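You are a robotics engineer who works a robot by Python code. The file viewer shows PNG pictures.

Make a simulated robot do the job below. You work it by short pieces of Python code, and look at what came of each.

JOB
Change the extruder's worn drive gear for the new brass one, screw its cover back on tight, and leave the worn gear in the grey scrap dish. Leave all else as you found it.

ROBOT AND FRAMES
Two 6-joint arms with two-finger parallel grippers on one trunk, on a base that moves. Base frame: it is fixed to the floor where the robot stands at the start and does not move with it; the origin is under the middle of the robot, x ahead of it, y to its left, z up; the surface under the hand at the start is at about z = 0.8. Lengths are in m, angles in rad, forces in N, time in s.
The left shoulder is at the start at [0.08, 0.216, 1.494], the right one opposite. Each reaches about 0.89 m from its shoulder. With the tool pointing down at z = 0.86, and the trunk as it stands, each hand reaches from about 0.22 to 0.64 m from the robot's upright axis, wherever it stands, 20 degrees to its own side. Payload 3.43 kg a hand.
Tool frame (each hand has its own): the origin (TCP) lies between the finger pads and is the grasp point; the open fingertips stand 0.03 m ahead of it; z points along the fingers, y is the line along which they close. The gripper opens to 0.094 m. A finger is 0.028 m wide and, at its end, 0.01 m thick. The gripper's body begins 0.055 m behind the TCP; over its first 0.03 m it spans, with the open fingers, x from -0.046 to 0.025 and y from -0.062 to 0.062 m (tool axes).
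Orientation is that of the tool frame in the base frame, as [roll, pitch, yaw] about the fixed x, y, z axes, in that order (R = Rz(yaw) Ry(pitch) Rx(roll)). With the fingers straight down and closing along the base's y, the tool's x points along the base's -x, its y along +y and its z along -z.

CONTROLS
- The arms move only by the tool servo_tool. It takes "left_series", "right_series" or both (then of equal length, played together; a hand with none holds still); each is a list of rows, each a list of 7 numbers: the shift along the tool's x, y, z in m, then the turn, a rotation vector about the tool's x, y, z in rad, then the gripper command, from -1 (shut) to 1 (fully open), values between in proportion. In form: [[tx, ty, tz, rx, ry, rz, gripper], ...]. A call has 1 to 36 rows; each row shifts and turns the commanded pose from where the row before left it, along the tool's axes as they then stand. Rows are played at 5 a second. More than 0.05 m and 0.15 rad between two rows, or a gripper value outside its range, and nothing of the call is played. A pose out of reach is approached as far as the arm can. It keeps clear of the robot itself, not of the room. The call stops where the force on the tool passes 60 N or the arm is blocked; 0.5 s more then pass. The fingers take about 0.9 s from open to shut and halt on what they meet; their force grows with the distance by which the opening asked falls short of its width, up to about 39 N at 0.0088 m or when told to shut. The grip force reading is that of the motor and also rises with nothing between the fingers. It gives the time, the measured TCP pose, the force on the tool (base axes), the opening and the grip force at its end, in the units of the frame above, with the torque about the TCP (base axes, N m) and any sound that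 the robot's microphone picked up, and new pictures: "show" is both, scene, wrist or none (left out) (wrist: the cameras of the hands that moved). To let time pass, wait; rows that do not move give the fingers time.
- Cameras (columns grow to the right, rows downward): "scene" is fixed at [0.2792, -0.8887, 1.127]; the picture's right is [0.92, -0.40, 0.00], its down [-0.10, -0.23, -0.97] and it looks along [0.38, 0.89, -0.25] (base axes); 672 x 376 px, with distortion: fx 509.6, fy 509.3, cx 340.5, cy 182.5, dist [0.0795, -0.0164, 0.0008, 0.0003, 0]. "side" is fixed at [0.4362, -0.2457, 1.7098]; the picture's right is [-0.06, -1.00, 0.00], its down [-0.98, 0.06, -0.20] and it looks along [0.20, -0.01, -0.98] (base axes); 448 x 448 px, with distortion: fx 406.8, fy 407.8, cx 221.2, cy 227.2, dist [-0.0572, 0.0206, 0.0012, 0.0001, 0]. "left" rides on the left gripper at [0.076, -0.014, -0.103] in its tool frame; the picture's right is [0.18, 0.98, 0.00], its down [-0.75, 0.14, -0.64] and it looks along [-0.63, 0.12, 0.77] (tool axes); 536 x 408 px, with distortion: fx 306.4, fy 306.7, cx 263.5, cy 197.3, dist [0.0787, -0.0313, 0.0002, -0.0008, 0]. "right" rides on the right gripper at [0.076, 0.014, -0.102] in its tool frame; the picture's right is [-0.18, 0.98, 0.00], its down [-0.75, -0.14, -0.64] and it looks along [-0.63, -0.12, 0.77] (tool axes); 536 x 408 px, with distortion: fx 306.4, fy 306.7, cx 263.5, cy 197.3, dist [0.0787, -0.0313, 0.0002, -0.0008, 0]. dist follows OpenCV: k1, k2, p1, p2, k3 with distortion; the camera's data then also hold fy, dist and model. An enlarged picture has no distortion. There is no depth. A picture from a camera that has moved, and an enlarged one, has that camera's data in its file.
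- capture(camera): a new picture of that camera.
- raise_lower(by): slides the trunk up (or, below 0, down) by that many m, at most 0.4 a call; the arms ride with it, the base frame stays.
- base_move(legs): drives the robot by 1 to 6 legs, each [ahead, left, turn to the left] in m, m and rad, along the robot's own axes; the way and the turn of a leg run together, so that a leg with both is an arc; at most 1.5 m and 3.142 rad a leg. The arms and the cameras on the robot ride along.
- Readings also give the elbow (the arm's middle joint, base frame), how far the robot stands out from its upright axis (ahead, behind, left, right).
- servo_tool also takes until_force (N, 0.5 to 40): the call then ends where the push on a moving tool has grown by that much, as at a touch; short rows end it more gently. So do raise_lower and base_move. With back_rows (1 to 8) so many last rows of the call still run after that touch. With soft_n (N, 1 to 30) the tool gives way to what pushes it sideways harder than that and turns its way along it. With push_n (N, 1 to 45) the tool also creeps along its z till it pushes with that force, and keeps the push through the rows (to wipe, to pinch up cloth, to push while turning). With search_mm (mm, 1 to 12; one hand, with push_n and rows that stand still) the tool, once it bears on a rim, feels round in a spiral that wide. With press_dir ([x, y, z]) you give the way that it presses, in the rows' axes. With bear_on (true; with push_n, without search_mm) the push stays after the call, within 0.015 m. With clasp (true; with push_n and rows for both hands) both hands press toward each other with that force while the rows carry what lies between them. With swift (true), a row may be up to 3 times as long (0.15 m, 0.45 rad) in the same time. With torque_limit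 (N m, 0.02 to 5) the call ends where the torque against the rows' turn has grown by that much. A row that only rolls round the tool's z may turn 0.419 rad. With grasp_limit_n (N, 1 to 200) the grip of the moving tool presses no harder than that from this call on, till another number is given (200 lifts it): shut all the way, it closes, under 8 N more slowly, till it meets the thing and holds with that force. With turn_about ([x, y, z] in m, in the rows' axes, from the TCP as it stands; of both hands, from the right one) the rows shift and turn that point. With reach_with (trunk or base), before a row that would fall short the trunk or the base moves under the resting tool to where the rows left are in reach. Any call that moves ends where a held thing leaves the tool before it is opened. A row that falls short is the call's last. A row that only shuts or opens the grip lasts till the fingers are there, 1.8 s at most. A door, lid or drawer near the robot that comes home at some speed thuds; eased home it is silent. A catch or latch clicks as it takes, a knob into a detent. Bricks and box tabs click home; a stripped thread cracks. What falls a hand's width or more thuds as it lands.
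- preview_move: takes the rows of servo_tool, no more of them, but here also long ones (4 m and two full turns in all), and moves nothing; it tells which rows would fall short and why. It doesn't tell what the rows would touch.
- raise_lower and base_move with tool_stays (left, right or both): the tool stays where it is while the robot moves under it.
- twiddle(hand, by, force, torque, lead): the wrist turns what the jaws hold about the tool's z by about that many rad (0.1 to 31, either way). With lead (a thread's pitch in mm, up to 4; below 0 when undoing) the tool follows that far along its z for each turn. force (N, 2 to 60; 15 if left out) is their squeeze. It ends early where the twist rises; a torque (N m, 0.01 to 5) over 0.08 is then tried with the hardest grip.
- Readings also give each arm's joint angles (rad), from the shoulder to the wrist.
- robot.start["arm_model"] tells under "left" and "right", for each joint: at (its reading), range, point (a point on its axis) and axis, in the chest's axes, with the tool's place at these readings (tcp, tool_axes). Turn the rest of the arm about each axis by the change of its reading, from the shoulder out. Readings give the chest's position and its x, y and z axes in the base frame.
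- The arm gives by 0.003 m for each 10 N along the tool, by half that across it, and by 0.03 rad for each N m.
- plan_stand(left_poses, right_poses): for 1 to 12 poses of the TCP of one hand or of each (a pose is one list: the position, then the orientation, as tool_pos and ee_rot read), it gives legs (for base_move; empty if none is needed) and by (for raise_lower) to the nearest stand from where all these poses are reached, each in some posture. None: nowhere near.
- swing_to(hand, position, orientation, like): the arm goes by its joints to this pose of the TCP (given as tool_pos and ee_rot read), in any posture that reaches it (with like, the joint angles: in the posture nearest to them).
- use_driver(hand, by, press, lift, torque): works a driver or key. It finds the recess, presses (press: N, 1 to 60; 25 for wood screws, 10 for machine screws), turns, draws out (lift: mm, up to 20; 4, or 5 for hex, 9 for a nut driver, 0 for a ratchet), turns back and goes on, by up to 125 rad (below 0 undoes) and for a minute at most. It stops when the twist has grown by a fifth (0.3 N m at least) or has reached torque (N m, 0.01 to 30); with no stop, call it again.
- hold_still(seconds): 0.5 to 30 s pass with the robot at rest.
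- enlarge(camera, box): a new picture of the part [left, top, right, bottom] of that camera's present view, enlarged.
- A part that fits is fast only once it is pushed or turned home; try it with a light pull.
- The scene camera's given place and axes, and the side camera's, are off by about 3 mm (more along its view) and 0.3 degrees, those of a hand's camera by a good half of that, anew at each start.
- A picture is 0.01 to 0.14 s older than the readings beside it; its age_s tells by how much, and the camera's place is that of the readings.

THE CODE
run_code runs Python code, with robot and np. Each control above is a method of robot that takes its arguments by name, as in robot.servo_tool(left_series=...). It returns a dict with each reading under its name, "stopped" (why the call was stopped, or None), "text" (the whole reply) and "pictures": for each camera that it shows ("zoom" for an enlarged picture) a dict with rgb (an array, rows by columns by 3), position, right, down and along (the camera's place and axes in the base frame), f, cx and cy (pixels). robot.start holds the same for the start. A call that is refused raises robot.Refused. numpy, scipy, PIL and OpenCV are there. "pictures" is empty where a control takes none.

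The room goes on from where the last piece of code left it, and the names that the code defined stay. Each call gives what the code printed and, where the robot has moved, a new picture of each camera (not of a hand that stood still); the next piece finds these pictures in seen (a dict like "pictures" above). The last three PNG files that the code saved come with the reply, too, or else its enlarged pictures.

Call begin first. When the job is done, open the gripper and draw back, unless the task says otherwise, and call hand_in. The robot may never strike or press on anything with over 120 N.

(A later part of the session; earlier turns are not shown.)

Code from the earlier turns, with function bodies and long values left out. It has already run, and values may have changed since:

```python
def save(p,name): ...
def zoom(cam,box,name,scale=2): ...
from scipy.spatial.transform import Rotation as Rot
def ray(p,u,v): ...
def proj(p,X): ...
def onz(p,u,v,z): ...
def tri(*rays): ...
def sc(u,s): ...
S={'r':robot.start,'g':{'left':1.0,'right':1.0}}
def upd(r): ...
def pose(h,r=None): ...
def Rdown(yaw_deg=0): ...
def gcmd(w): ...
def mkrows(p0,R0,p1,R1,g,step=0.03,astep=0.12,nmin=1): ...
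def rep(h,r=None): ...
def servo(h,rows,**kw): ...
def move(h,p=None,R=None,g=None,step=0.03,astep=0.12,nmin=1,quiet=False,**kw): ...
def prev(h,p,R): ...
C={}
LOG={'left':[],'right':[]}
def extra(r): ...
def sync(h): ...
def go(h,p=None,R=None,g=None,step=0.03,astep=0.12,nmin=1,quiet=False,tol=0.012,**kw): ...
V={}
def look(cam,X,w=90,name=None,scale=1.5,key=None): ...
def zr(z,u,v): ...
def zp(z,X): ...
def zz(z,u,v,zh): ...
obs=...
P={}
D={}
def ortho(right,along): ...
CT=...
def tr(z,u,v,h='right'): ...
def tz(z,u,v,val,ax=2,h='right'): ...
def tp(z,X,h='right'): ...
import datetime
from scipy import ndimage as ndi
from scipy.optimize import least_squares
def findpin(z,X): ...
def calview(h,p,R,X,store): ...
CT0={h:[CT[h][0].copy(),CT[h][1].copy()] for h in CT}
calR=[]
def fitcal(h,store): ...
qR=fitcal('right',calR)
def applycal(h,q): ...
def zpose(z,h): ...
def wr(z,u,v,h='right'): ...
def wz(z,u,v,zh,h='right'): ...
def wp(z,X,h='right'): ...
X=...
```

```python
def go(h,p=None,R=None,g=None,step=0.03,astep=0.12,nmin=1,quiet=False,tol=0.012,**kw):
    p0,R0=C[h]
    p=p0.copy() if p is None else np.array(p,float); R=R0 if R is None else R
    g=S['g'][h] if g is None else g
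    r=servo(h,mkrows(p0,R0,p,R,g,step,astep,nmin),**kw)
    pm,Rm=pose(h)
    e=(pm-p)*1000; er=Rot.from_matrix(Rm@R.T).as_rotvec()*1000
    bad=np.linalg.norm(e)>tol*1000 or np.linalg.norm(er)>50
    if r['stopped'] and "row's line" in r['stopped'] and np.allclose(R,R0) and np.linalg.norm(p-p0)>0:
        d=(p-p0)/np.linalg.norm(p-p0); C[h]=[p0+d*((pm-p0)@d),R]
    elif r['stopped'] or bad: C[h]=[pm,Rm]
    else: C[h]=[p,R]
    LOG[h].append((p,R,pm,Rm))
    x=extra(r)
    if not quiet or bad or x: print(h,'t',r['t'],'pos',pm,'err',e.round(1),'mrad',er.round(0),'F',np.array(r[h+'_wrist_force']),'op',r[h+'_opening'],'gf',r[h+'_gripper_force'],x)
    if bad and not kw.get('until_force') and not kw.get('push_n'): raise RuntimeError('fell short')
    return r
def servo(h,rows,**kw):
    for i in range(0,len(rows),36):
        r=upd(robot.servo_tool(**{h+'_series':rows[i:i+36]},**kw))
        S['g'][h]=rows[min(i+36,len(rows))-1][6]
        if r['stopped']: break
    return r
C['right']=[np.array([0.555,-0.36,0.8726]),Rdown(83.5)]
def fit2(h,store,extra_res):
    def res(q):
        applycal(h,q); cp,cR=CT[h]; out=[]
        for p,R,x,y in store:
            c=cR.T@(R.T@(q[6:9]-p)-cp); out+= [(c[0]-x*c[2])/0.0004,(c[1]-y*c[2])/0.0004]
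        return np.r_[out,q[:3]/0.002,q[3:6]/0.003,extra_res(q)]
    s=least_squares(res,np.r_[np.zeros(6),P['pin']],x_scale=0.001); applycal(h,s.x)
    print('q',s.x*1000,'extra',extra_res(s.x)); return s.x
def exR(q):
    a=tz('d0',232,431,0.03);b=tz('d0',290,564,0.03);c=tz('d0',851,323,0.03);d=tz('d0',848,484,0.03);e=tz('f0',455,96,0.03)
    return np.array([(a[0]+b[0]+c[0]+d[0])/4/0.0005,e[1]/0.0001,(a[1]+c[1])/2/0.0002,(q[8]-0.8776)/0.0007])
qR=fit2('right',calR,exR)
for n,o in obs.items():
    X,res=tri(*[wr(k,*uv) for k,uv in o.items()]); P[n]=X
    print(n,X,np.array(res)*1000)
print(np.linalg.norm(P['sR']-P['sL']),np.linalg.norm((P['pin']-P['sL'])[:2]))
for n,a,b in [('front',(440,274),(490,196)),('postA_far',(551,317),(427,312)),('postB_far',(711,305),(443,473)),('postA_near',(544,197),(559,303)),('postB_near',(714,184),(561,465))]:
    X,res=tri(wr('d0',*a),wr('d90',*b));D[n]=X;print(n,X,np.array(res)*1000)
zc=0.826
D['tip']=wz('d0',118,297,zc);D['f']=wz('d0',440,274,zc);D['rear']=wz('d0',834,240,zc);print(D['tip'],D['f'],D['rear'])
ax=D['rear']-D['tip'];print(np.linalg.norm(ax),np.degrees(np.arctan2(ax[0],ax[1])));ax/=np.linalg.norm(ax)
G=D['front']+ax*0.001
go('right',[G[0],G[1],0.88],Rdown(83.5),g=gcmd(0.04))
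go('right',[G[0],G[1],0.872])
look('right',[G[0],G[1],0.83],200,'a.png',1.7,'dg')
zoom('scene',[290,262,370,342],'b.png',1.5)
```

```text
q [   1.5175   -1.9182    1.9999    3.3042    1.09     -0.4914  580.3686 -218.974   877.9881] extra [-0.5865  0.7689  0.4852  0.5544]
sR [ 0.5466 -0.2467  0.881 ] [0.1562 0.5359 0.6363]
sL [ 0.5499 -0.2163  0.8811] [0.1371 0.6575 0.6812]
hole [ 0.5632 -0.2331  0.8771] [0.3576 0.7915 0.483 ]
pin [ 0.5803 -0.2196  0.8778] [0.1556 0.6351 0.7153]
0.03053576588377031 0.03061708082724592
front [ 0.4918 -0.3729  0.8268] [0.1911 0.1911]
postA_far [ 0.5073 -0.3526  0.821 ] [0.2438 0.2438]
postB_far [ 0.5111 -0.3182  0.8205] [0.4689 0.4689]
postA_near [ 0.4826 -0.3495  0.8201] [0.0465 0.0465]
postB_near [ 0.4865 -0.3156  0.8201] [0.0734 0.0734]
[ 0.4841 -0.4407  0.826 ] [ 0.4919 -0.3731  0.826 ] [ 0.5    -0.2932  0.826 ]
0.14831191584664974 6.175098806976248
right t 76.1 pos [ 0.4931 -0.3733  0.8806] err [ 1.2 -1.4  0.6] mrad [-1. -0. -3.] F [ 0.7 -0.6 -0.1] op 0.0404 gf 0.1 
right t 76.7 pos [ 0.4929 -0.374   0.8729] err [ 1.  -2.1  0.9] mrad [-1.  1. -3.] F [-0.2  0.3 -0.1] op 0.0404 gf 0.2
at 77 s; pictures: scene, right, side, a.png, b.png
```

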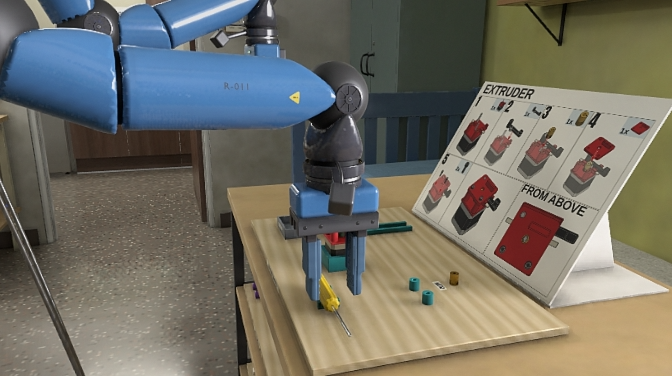

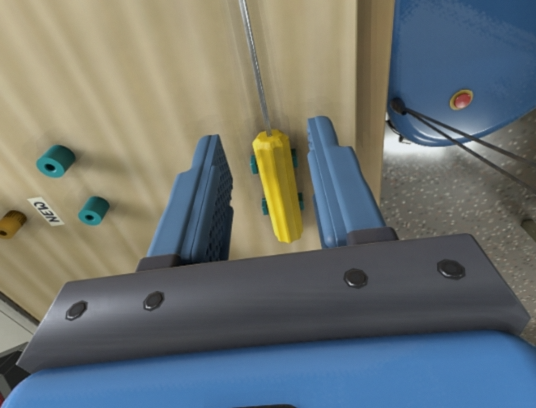

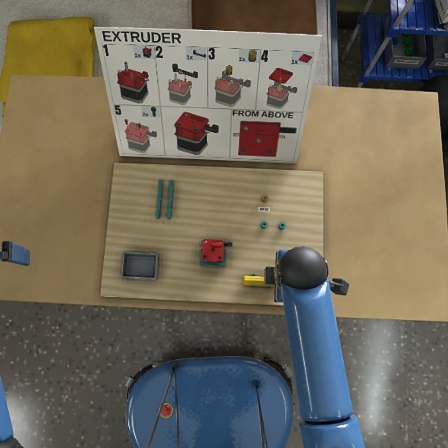

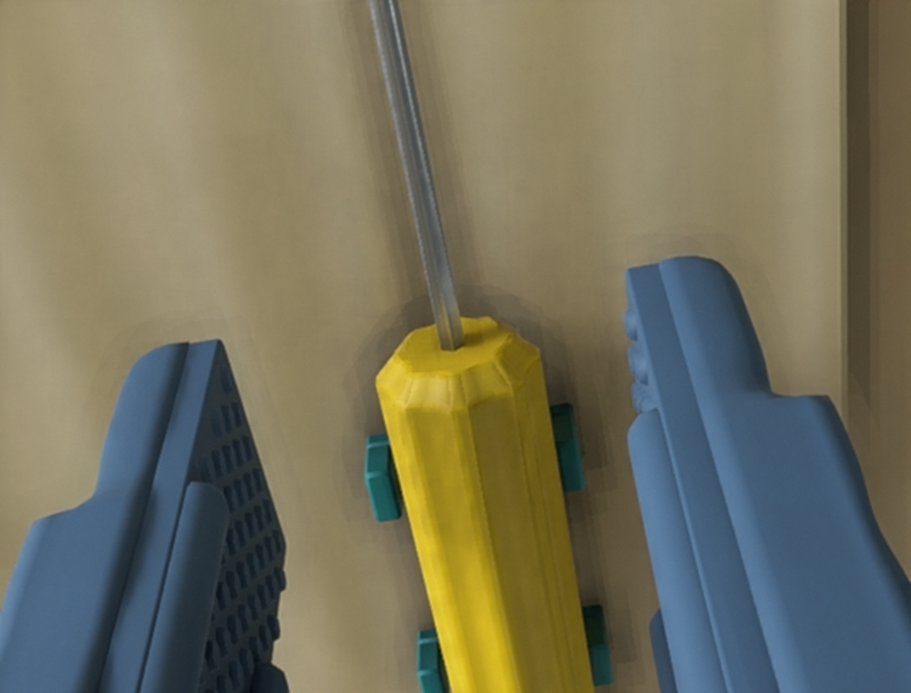

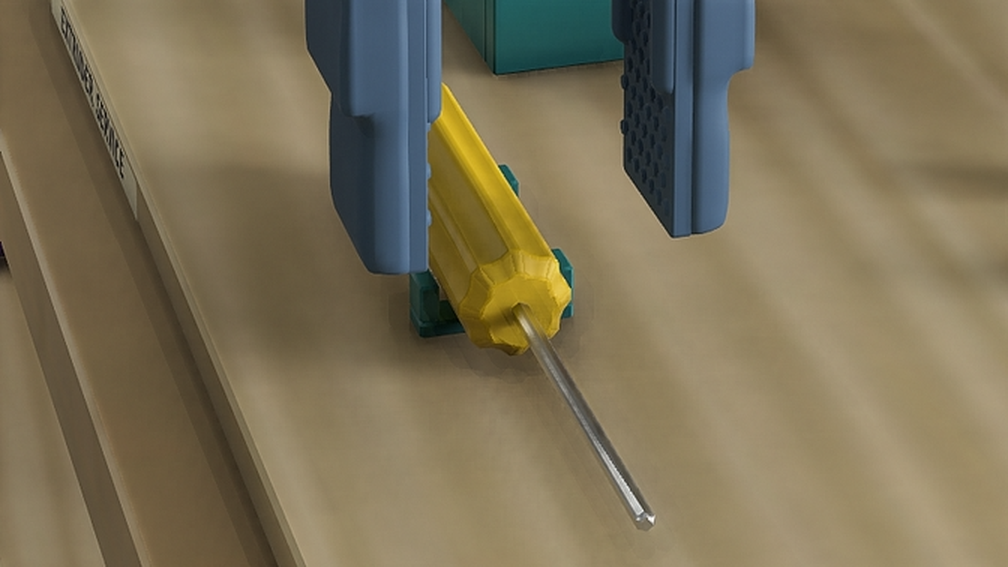

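```python
for uv,zt in [((451,343),0.047),((383,0),0.047),((378,452),0.0515),((566,420),0.0515),((383,520),0.0515),((378,436),0.060)]:
    print(uv,tz('dg',*uv,zt)*1000)
print(tri(wr('d0',440,274),wr('d90',490,193),wr('dg',451,343)))
```

```text
(451, 343) [-0.4792  1.1109 47.    ]
(383, 0) [38.0659  1.0024 47.    ]
(378, 452) [-16.3509 -11.012   51.5   ]
(566, 420) [-16.0478  13.0254  51.5   ]
(383, 520) [-26.8051 -12.5266  51.5   ]
(378, 436) [-19.1797 -11.8319  60.    ]
(array([ 0.4923, -0.3731,  0.8255]), [0.00022123444443464705, 0.0004841682202341791, 0.0006365355449226289])
at 77 s; pictures: none, as the robot has not moved
```

```python
def rel(h,dt=(0,0,0),dw=(0,0,0),**kw):
    p,R=C[h]; return go(h,p+R@np.array(dt,float)+np.array(dw,float),**kw)
rel('right',dt=[0.0003,0.00105,0],g=gcmd(0.03),nmin=2)
rel('right',dw=[0,0,-0.0262],step=0.004,until_force=4)
look('right',[G[0],G[1],0.83],200,'a.png',1.7,'dg2')
go('right',g=-1,nmin=8,grasp_limit_n=12)
go('right',g=-1,nmin=4,grasp_limit_n=200)
DRV_PICK=[C['right'][0].copy(),C['right'][1].copy(),pose('right')]
look('right',[G[0],G[1],0.83],200,'b.png',1.7,'dg3')
zoom('scene',[290,262,370,342],'c.png',1.5)
```

```text
right t 77.7 pos [ 0.4918 -0.3744  0.8713] err [ 1.  -2.4 -0.7] mrad [-1.  1. -3.] F [ 0.7 -0.1 -0.3] op 0.0304 gf 0.1 
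right t 79.5 pos [ 0.4918 -0.3735  0.847 ] err [ 1.  -1.5  1.2] mrad [-1.  1. -3.] F [-0.3  0.7 -0.3] op 0.0304 gf 0.0 
right t 82.2 pos [ 0.4919 -0.3731  0.8469] err [ 1.1 -1.1  1.1] mrad [-1.  1. -3.] F [-0.3 -0.6  0.8] op 0.019 gf 10.3 
right t 83.1 pos [ 0.4919 -0.3737  0.8469] err [ 1.1 -1.7  1.1] mrad [-1.  1. -3.] F [-0.4 -1.6  0.7] op 0.0185 gf 39.4
at 83 s; pictures: scene, right, side, a.png, b.png, c.png
```

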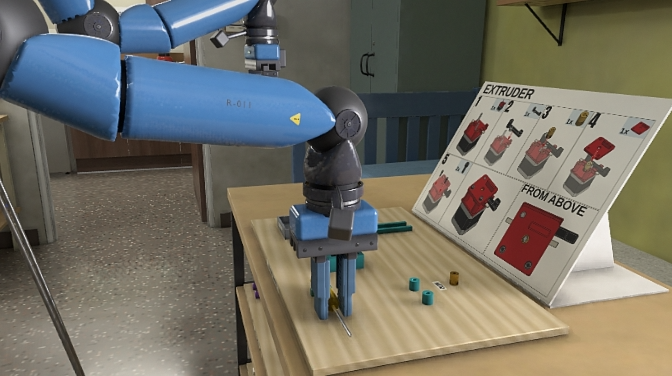

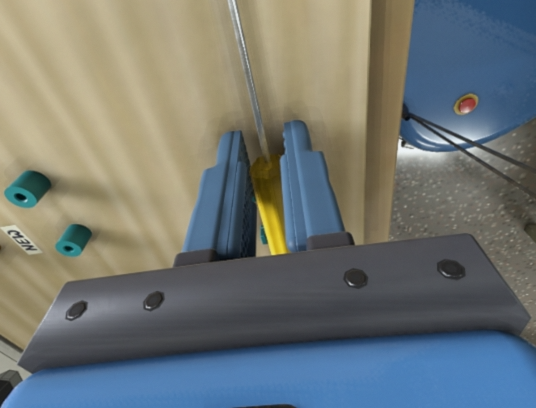

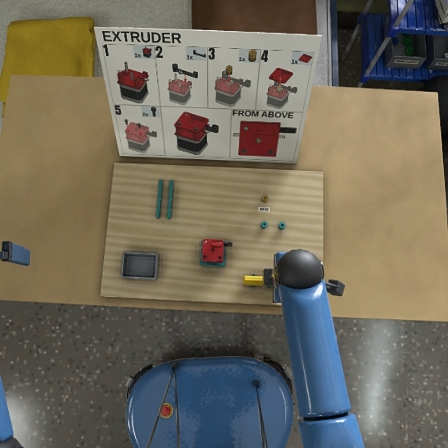

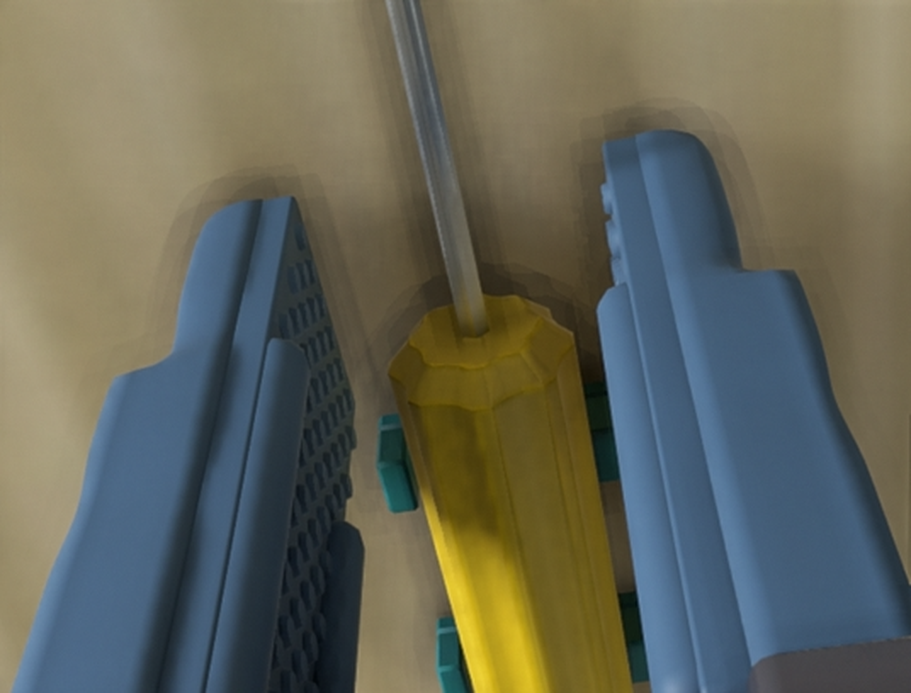

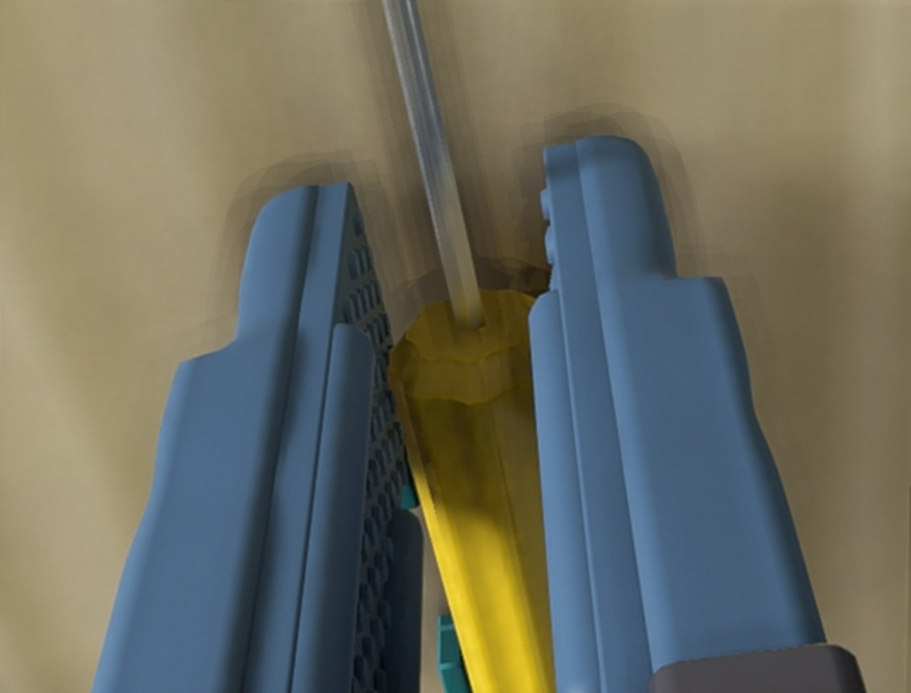

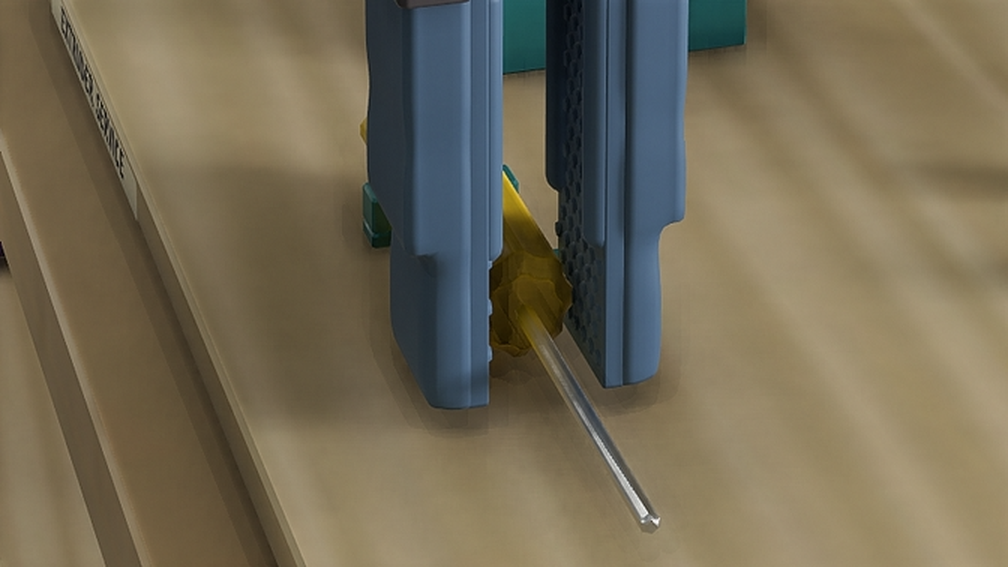

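```python
rel('right',dw=[0,0,0.02],step=0.004)
look('right',C['right'][0]+[0,0,-0.017],200,'a.png',1.7,'dg4')
rel('right',dw=[0,0,0.10],step=0.015)
look('right',C['right'][0]+[0,0,-0.017],200,'b.png',1.7,'dg5')
def slook(cam,X,w,name,scale=1.5,key=None):
    p=robot.start['pictures'][cam]; H,W=np.shape(p['rgb'])[:2]
    u,v=proj(p,X); hh=w*H/W
    l=int(np.clip(round(u-w/2),0,W-w)); t=int(np.clip(round(v-hh/2),0,H-hh))
    z=dict(zoom(cam,[l,t,l+int(w),t+int(round(hh))],name,scale)); z['scale']=scale
    if key: V[key]=z
    return z
slook('scene',C['right'][0]+[0,0,-0.02],140,'c.png')
```

```text
right t 84.6 pos [ 0.4923 -0.3717  0.8659] err [1.5 0.3 0.1] mrad [-1.  1. -3.] F [ 0.3  0.3 -0.7] op 0.0185 gf 38.9 
right t 86.4 pos [ 0.4913 -0.3725  0.9661] err [ 0.5 -0.5  0.3] mrad [-1.  1. -3.] F [-0.5  0.2 -0.4] op 0.0185 gf 39.2
at 86 s; pictures: scene, right, side, a.png, b.png, c.png
```

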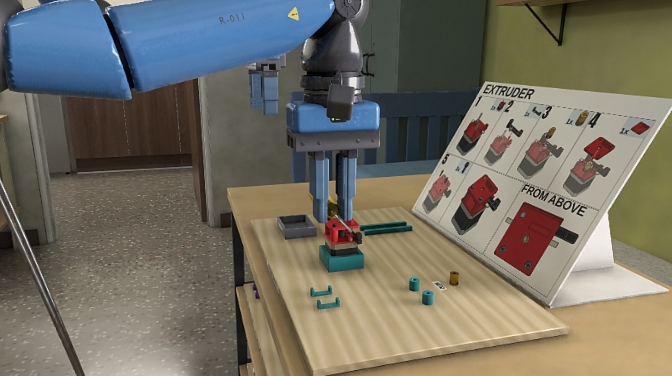

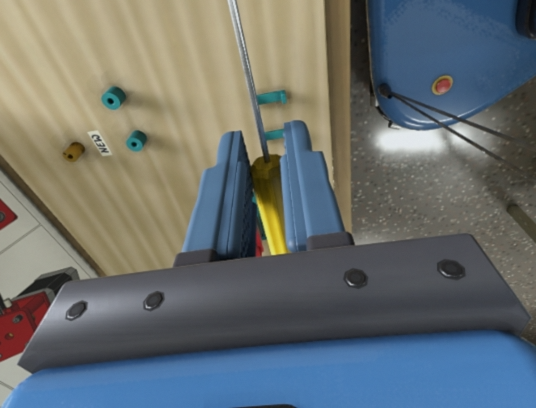

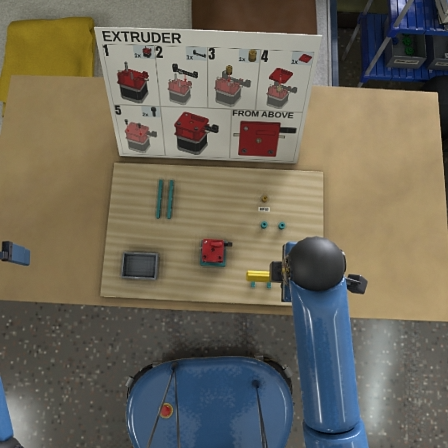

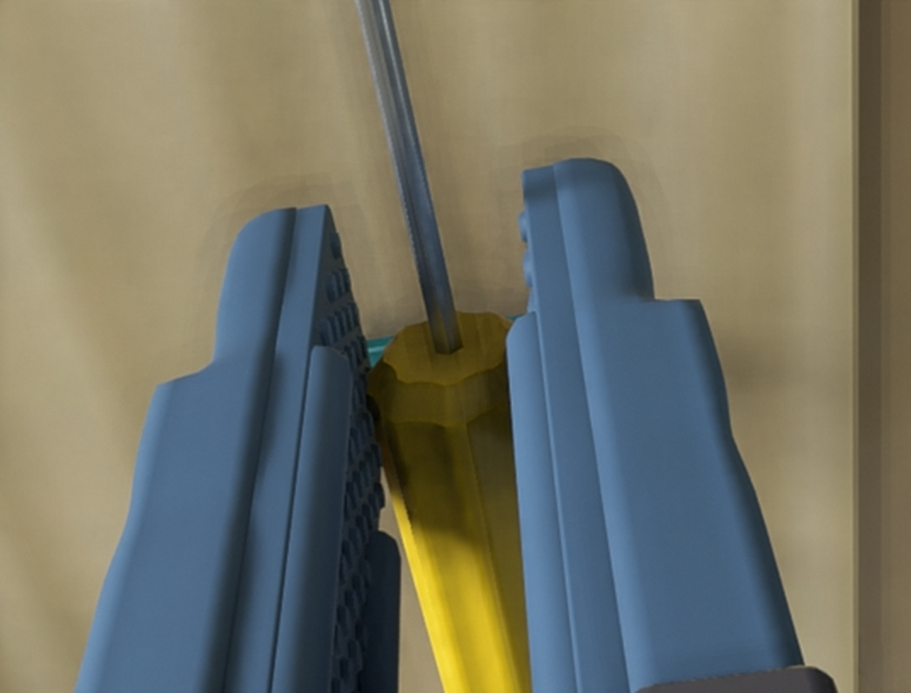

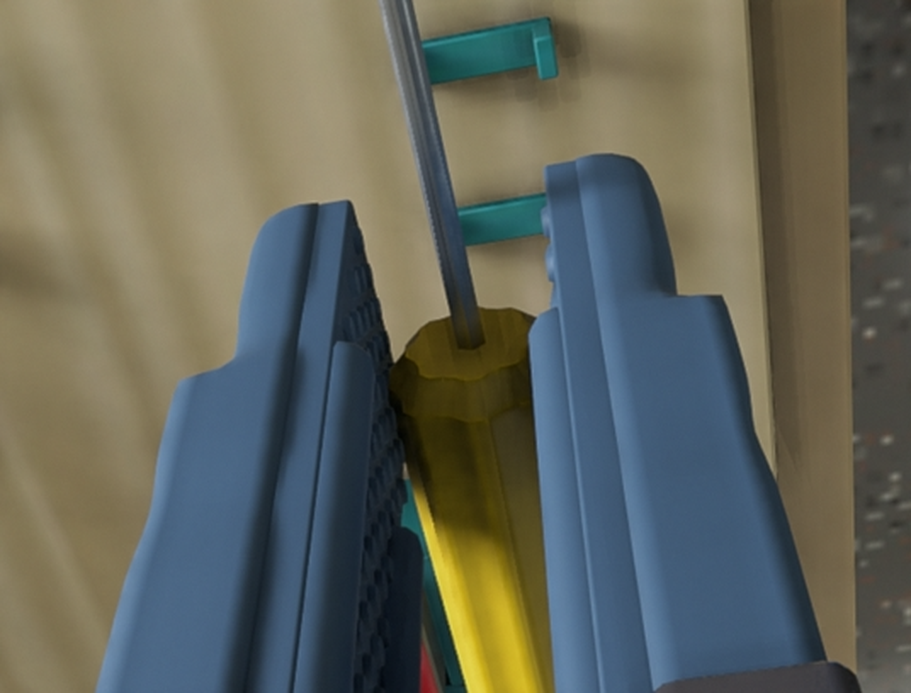

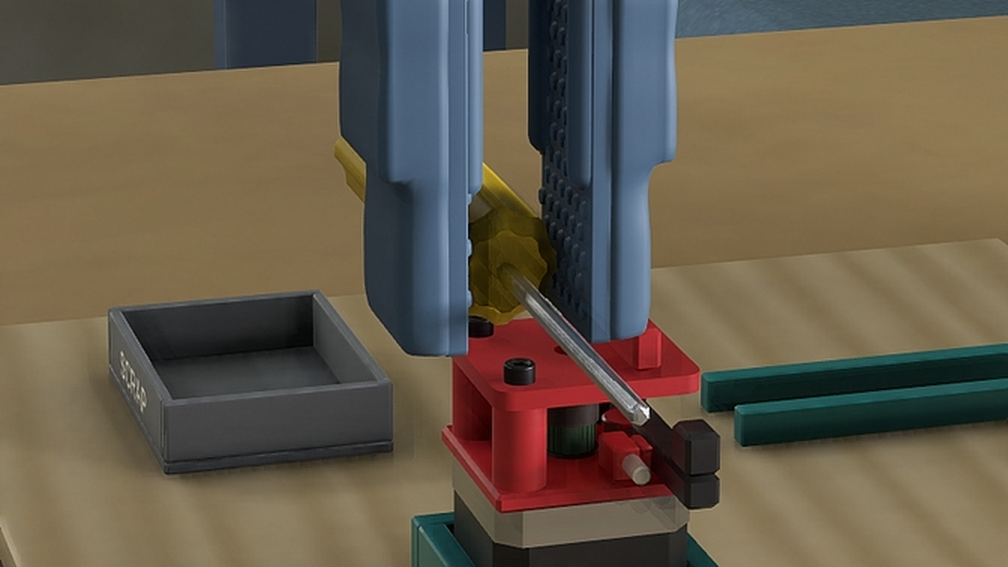

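```python
go('right',[0.52,-0.56,1.0])
X=P['pin']
go('left',[0.57,-0.20,0.99],Rdown(0))
calL=[]
for yaw in [45,0,-45,-90,-130]:
    for (dx,dy,zh) in [(0.0,0,0.94),(0.02,-0.015,0.94),(0.01,0.01,1.01)]:
        R=Rdown(yaw); p=np.array([X[0],X[1],zh])+R@np.array([dx,dy,0])
        try: calview('left',p,R,X,calL)
        except RuntimeError as e: print(e)
qL=fit2('left',calL,lambda q: np.array([(q[8]-0.8778)/0.0003]))
go('left',[0.55,-0.10,1.0],Rdown(0),quiet=True)
go('left',[0.55,0.08,1.02],Rdown(0),quiet=True)
look('left',C['left'][0]+[0,0,-0.03],300,'a.png',1.7,'lf94')
go('left',g=-1,nmin=6)
look('left',C['left'][0]+[0,0,-0.03],200,'b.png',1.7,'lf0')
go('left',g=gcmd(0.04),nmin=5)
```

```text
right t 88.2 pos [ 0.5198 -0.5629  0.9996] err [-0.2 -2.9 -0.4] mrad [-1.  3. -3.] F [ 0.  -1.   0.1] op 0.0185 gf 38.7 
left t 91.8 pos [ 0.5689 -0.1992  0.9909] err [-1.1  0.8  0.9] mrad [ 1.  1. -3.] F [-0.5  0.   0.2] op 0.0942 gf 0.1 
q [  -0.0756    1.3653   -1.3447    1.5782   -0.4361   -0.9361  580.3071 -218.8476  877.7701] extra [-0.0997]
left t 117.8 pos [0.5506 0.0802 1.0217] err [0.6 0.2 1.7] mrad [ 3. -0. -3.] F [ 0.6  0.2 -0.2] op 0.0 gf 31.0 
left t 119.6 pos [0.5502 0.0805 1.0221] err [0.2 0.5 2.1] mrad [ 3. -0. -3.] F [-0.2  0.4  0.4] op 0.0402 gf 0.0
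at 120 s; pictures: scene, right, left, side, a.png, b.png
```

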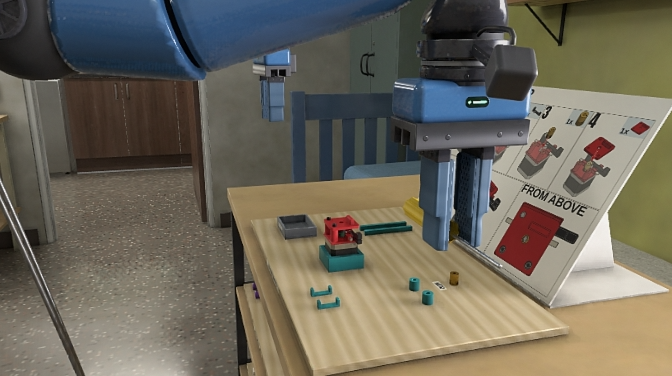

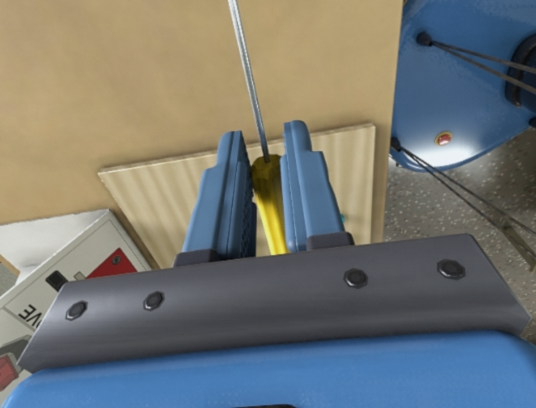

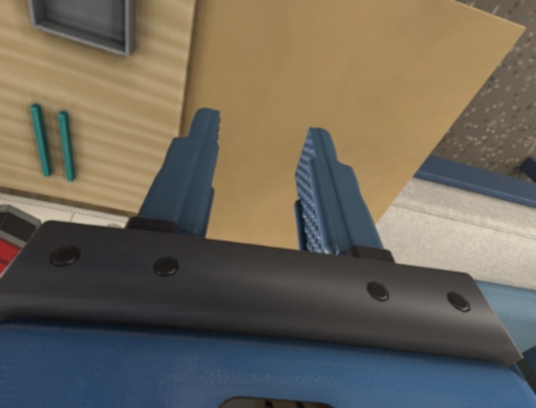

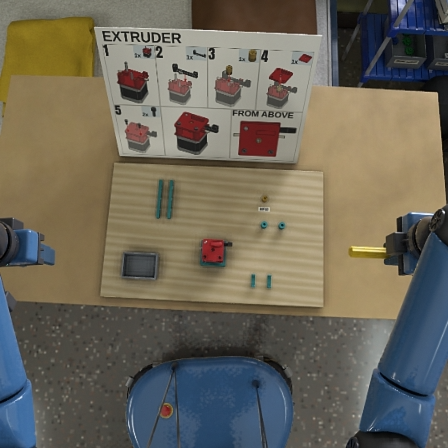

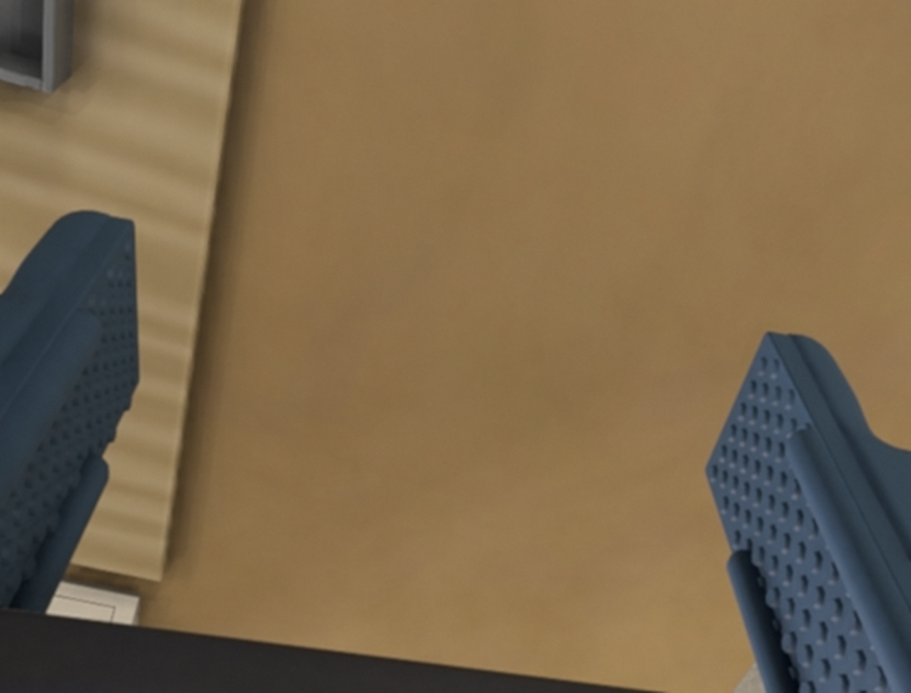

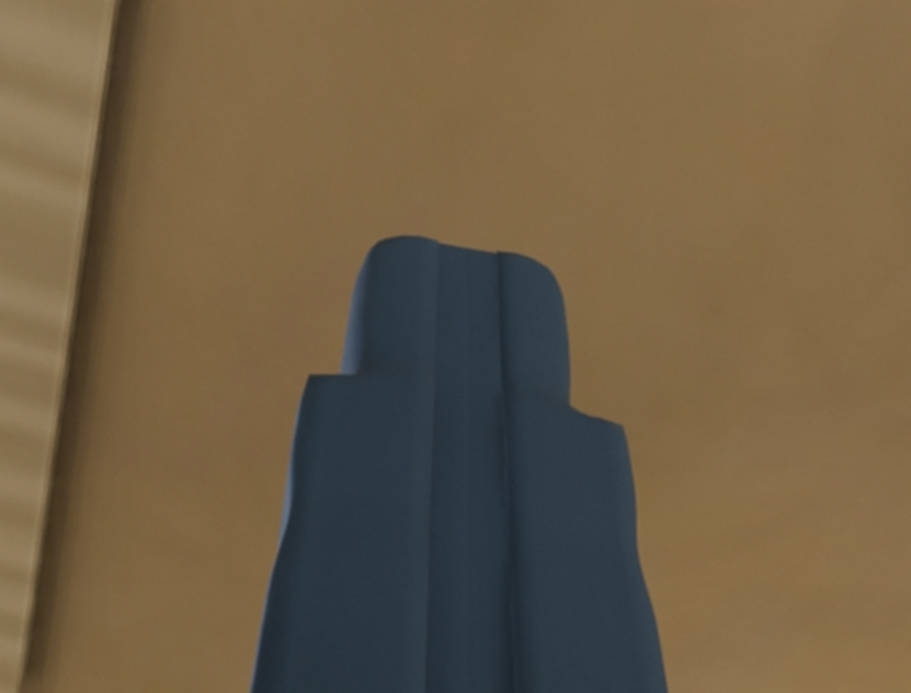

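```python
for k,uv in [('lf94',(134,221)),('lf94',(139,380)),('lf94',(767,332)),('lf94',(706,470)),('lf0',(468,248))]:
    print(k,uv,tz(k,*uv,0.03,h='left')*1000)
Rx=lambda d: Rot.from_euler('x',np.radians(d)).as_matrix()
Ry=lambda d: Rot.from_euler('y',np.radians(d)).as_matrix()
Rz=lambda d: Rot.from_euler('z',np.radians(d)).as_matrix()
HR=Rx(45)@Rdown(90); HL=Rx(-45)@Rdown(0)
pR=np.array([0.53,-0.22,1.02])
pL=pR+HR@np.array([-0.052,0,0.0213])
print(pL)
prev('right',pR,HR); prev('left',pL-HL[:,2]*0.09,HL); prev('left',pL,HL)
```

```text
lf94 (134, 221) [ 13.5838 -49.365   30.    ]
lf94 (139, 380) [-13.7022 -49.3593  30.    ]
lf94 (767, 332) [13.5781 48.0894 30.    ]
lf94 (706, 470) [-14.0184  48.1537  30.    ]
lf0 (468, 248) [13.7126 -0.5716 30.    ]
[ 0.53   -0.1682  1.0417]
every row is in reach
every row is in reach
every row is in reach
at 120 s; pictures: scene, side
```

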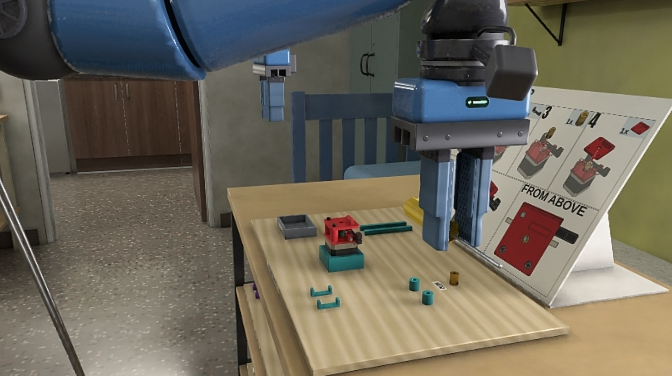

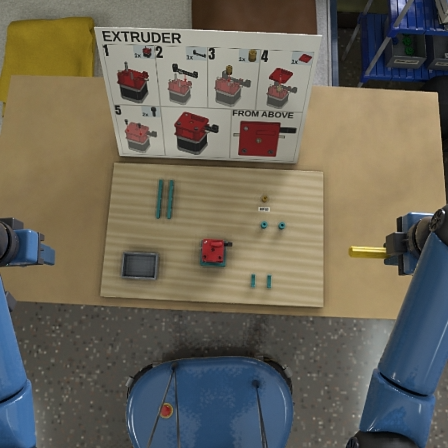

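```python
def exL(q):
    f=lambda k,u,v: tz(k,u,v,0.03,h='left')
    a=f('lf94',134,221);b=f('lf94',139,380);c=f('lf94',767,332);d=f('lf94',706,470);e=f('lf0',468,248)
    return np.array([(a[0]+b[0]+c[0]+d[0])/4/0.0005,e[1]/0.0001,(a[1]+c[1])/2/0.0002,(q[8]-0.8778)/0.0005,(c[1]-a[1]-0.0955)/0.0006])
qL=fit2('left',calL,exL)
go('right',[0.53,-0.40,1.02],Rdown(90))
go('right',pR,HR)
go('left',pL-HL[:,2]*0.09,HL)
print(S['r']['text'])
look('left',pL,200,'a.png',1.7,'h1')
slook('side',pL,120,'b.png',1.5)
slook('scene',pL,200,'c.png',1.5)
```

```text
q [  -1.0191    2.7406    0.1542    3.5582   -5.2985   -1.1906  580.3862 -218.7869  877.7467] extra [-0.029  -0.8566 -1.1248 -0.1066  1.218 ]
right t 121.3 pos [ 0.5285 -0.4     1.0191] err [-1.5  0.  -0.9] mrad [-1.  1. -3.] F [-0.1 -0.4 -0.4] op 0.0185 gf 39.2 
right t 123.3 pos [ 0.5313 -0.2203  1.0212] err [ 1.3 -0.3  1.2] mrad [ 1. -0. -3.] F [-0.5 -0.3 -0.7] op 0.0185 gf 38.7 
left t 125.0 pos [ 0.5299 -0.1068  1.1076] err [-0.1 -2.3  2.3] mrad [ 2.  6. -2.] F [-0.3  0.  -0.6] op 0.0402 gf 0.0 
t: 125.0
left_tool_pos: [0.5299, -0.1068, 1.1076]
left_ee_rot: [-2.358, -0.006, 3.14]
left_wrist_force: [-0.3, 0.0, -0.6]
left_torque: [-0.02, 0.01, 0.02]
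left_opening: 0.0402
left_gripper_force: 0.0
left_joint angles: [0.009, 0.204, 0.0, 1.822, 0.84, -1.895, 0.332]
left_elbow: [0.2286, 0.0355, 1.1457]
right_tool_pos: [0.5311, -0.2208, 1.0212]
right_ee_rot: [-3.14, 0.784, -1.571]
right_wrist_force: [-0.2, 0.1, -0.3]
right_torque: [-0.01, -0.04, 0.0]
right_opening: 0.0185
right_gripper_force: 38.9
right_joint angles: [-0.077, 0.161, 0.0, 1.602, 0.784, -1.655, -1.382]
right_elbow: [0.2124, -0.3907, 1.1408]
left joints allow a turn about the tool's z of: [3.316, -2.618]
trunk travel left (down, up): [-0.825, 0.015]
robot x, y, heading: [0.039, -0.1826, -0.002]
stands out: [0.54, 0.375, 0.329, 0.331]
chest position: [0.0404, -0.1808, 1.4934]
chest axes: [[1.0, -0.0018, -0.0001], [0.0018, 1.0, 0.0001], [0.0001, -0.0001, 1.0]]
at 125 s; pictures: scene, right, left, side, a.png, b.png, c.png
```

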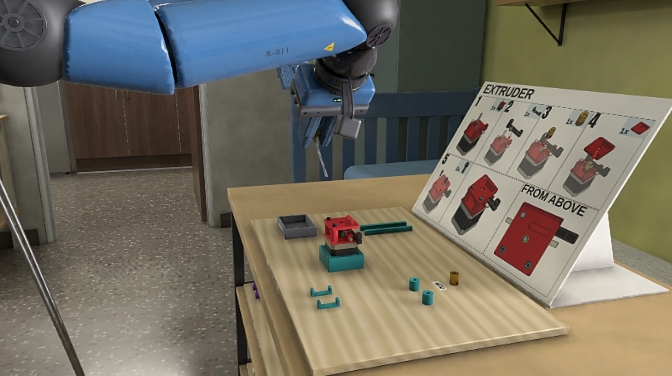

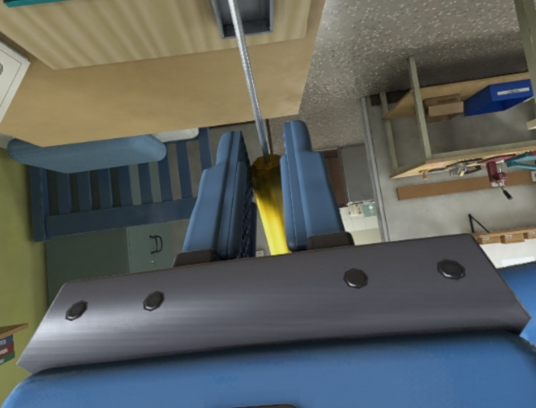

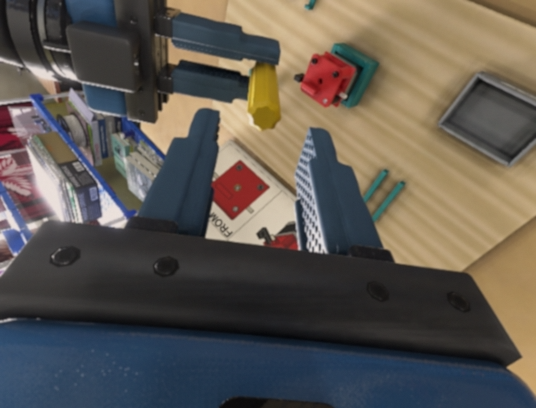

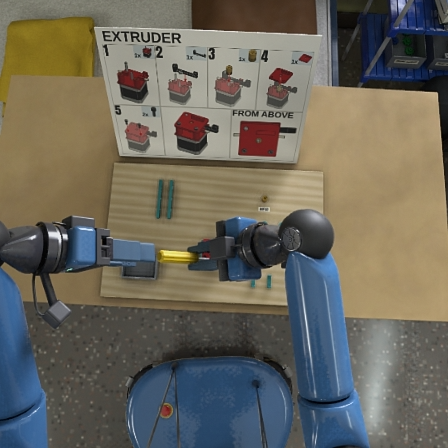

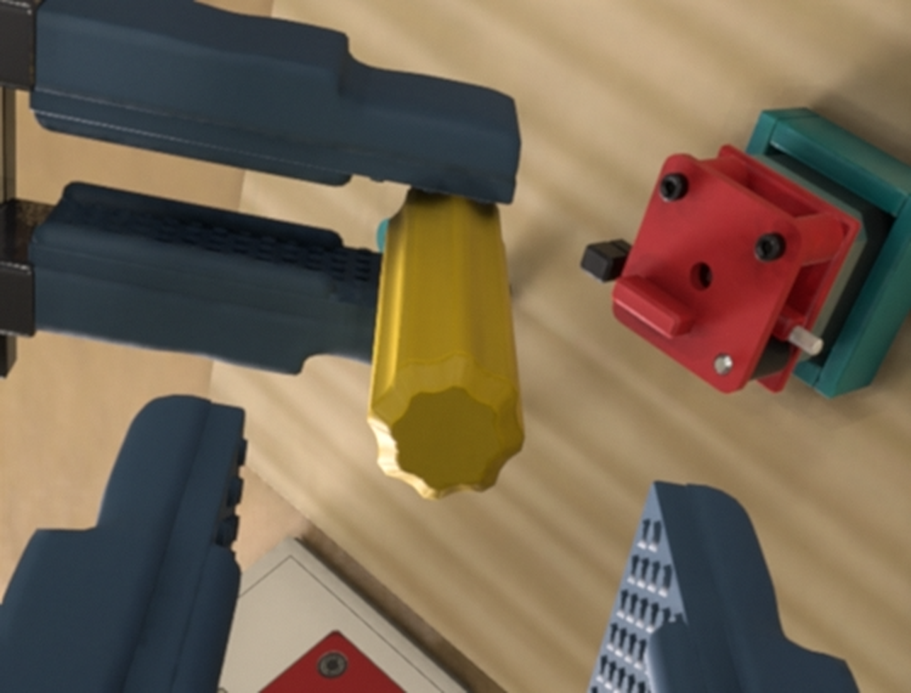

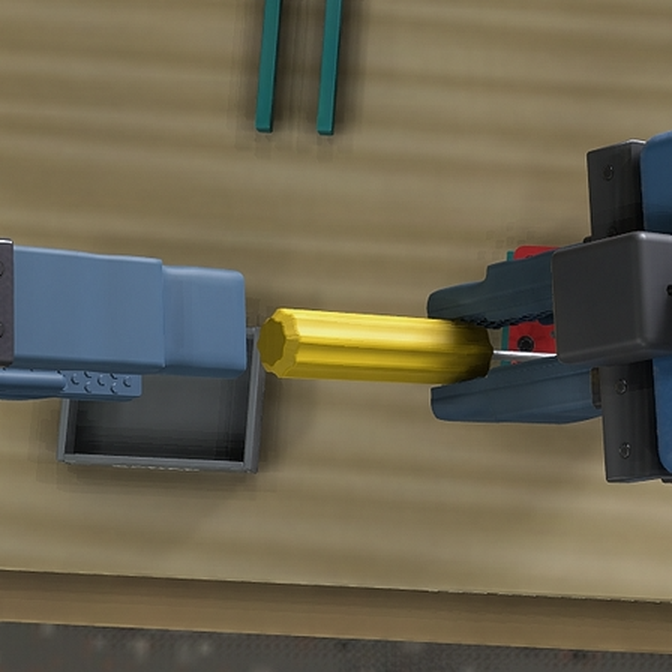

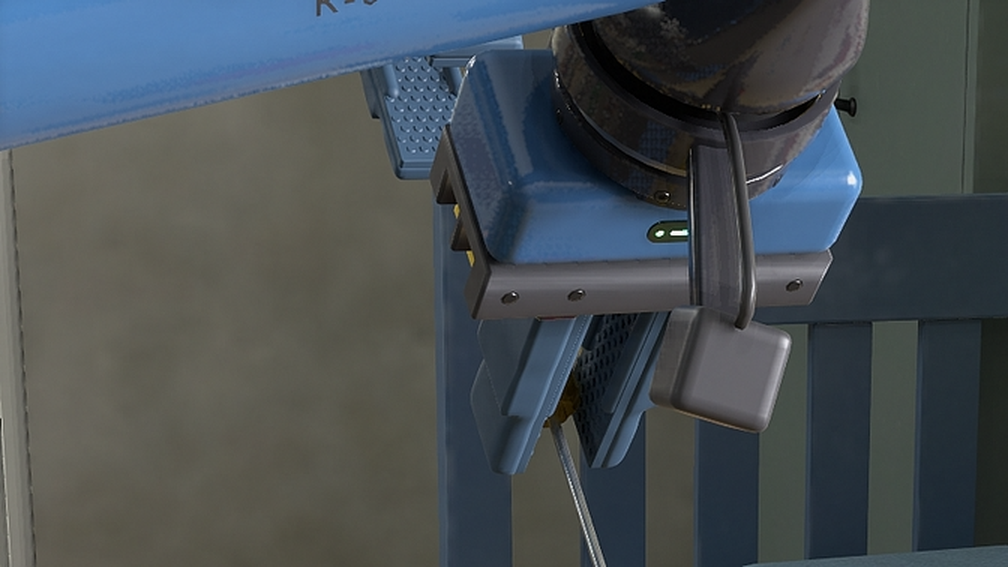

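```python
print('rear in left',tz('h1',446,437,0.0645,h='left')*1000, 'near front',tz('h1',444,235,0.0645+0.062,h='left')*1000)
print('axis in right',tz('dg5',469,340,0.0213)*1000,tz('dg5',397,0,0.0213)*1000)
def meanerr(h,n=6):
    L=LOG[h][-n:]; return np.mean([l[2]-l[0] for l in L],0)*1000
print(meanerr('left'),meanerr('right'))
rel('left',dt=[0,0,0.06],step=0.008,until_force=4)
look('left',pL,200,'a.png',1.7,'h2')
slook('side',pL,90,'b.png',2,'h2s')
look('right',pL,200,'c.png',1.7,'h2r')
```

```text
rear in left [-1.62   1.752 64.5  ] near front [  3.2256   0.3085 126.5   ]
axis in right [ 0.0866 -0.0671 21.3   ] [35.4371 -0.0538 21.3   ]
[ 0.3675 -0.5496  2.4587] [ 0.4289 -0.8262  0.2333]
left t 127.9 pos [ 0.5311 -0.1482  1.0638] err [ 1.1 -1.2  0.9] mrad [-1. -4. -1.] F [ 0.5 -0.6 -0.3] op 0.0402 gf 0.1
at 128 s; pictures: scene, left, side, a.png, b.png, c.png
```

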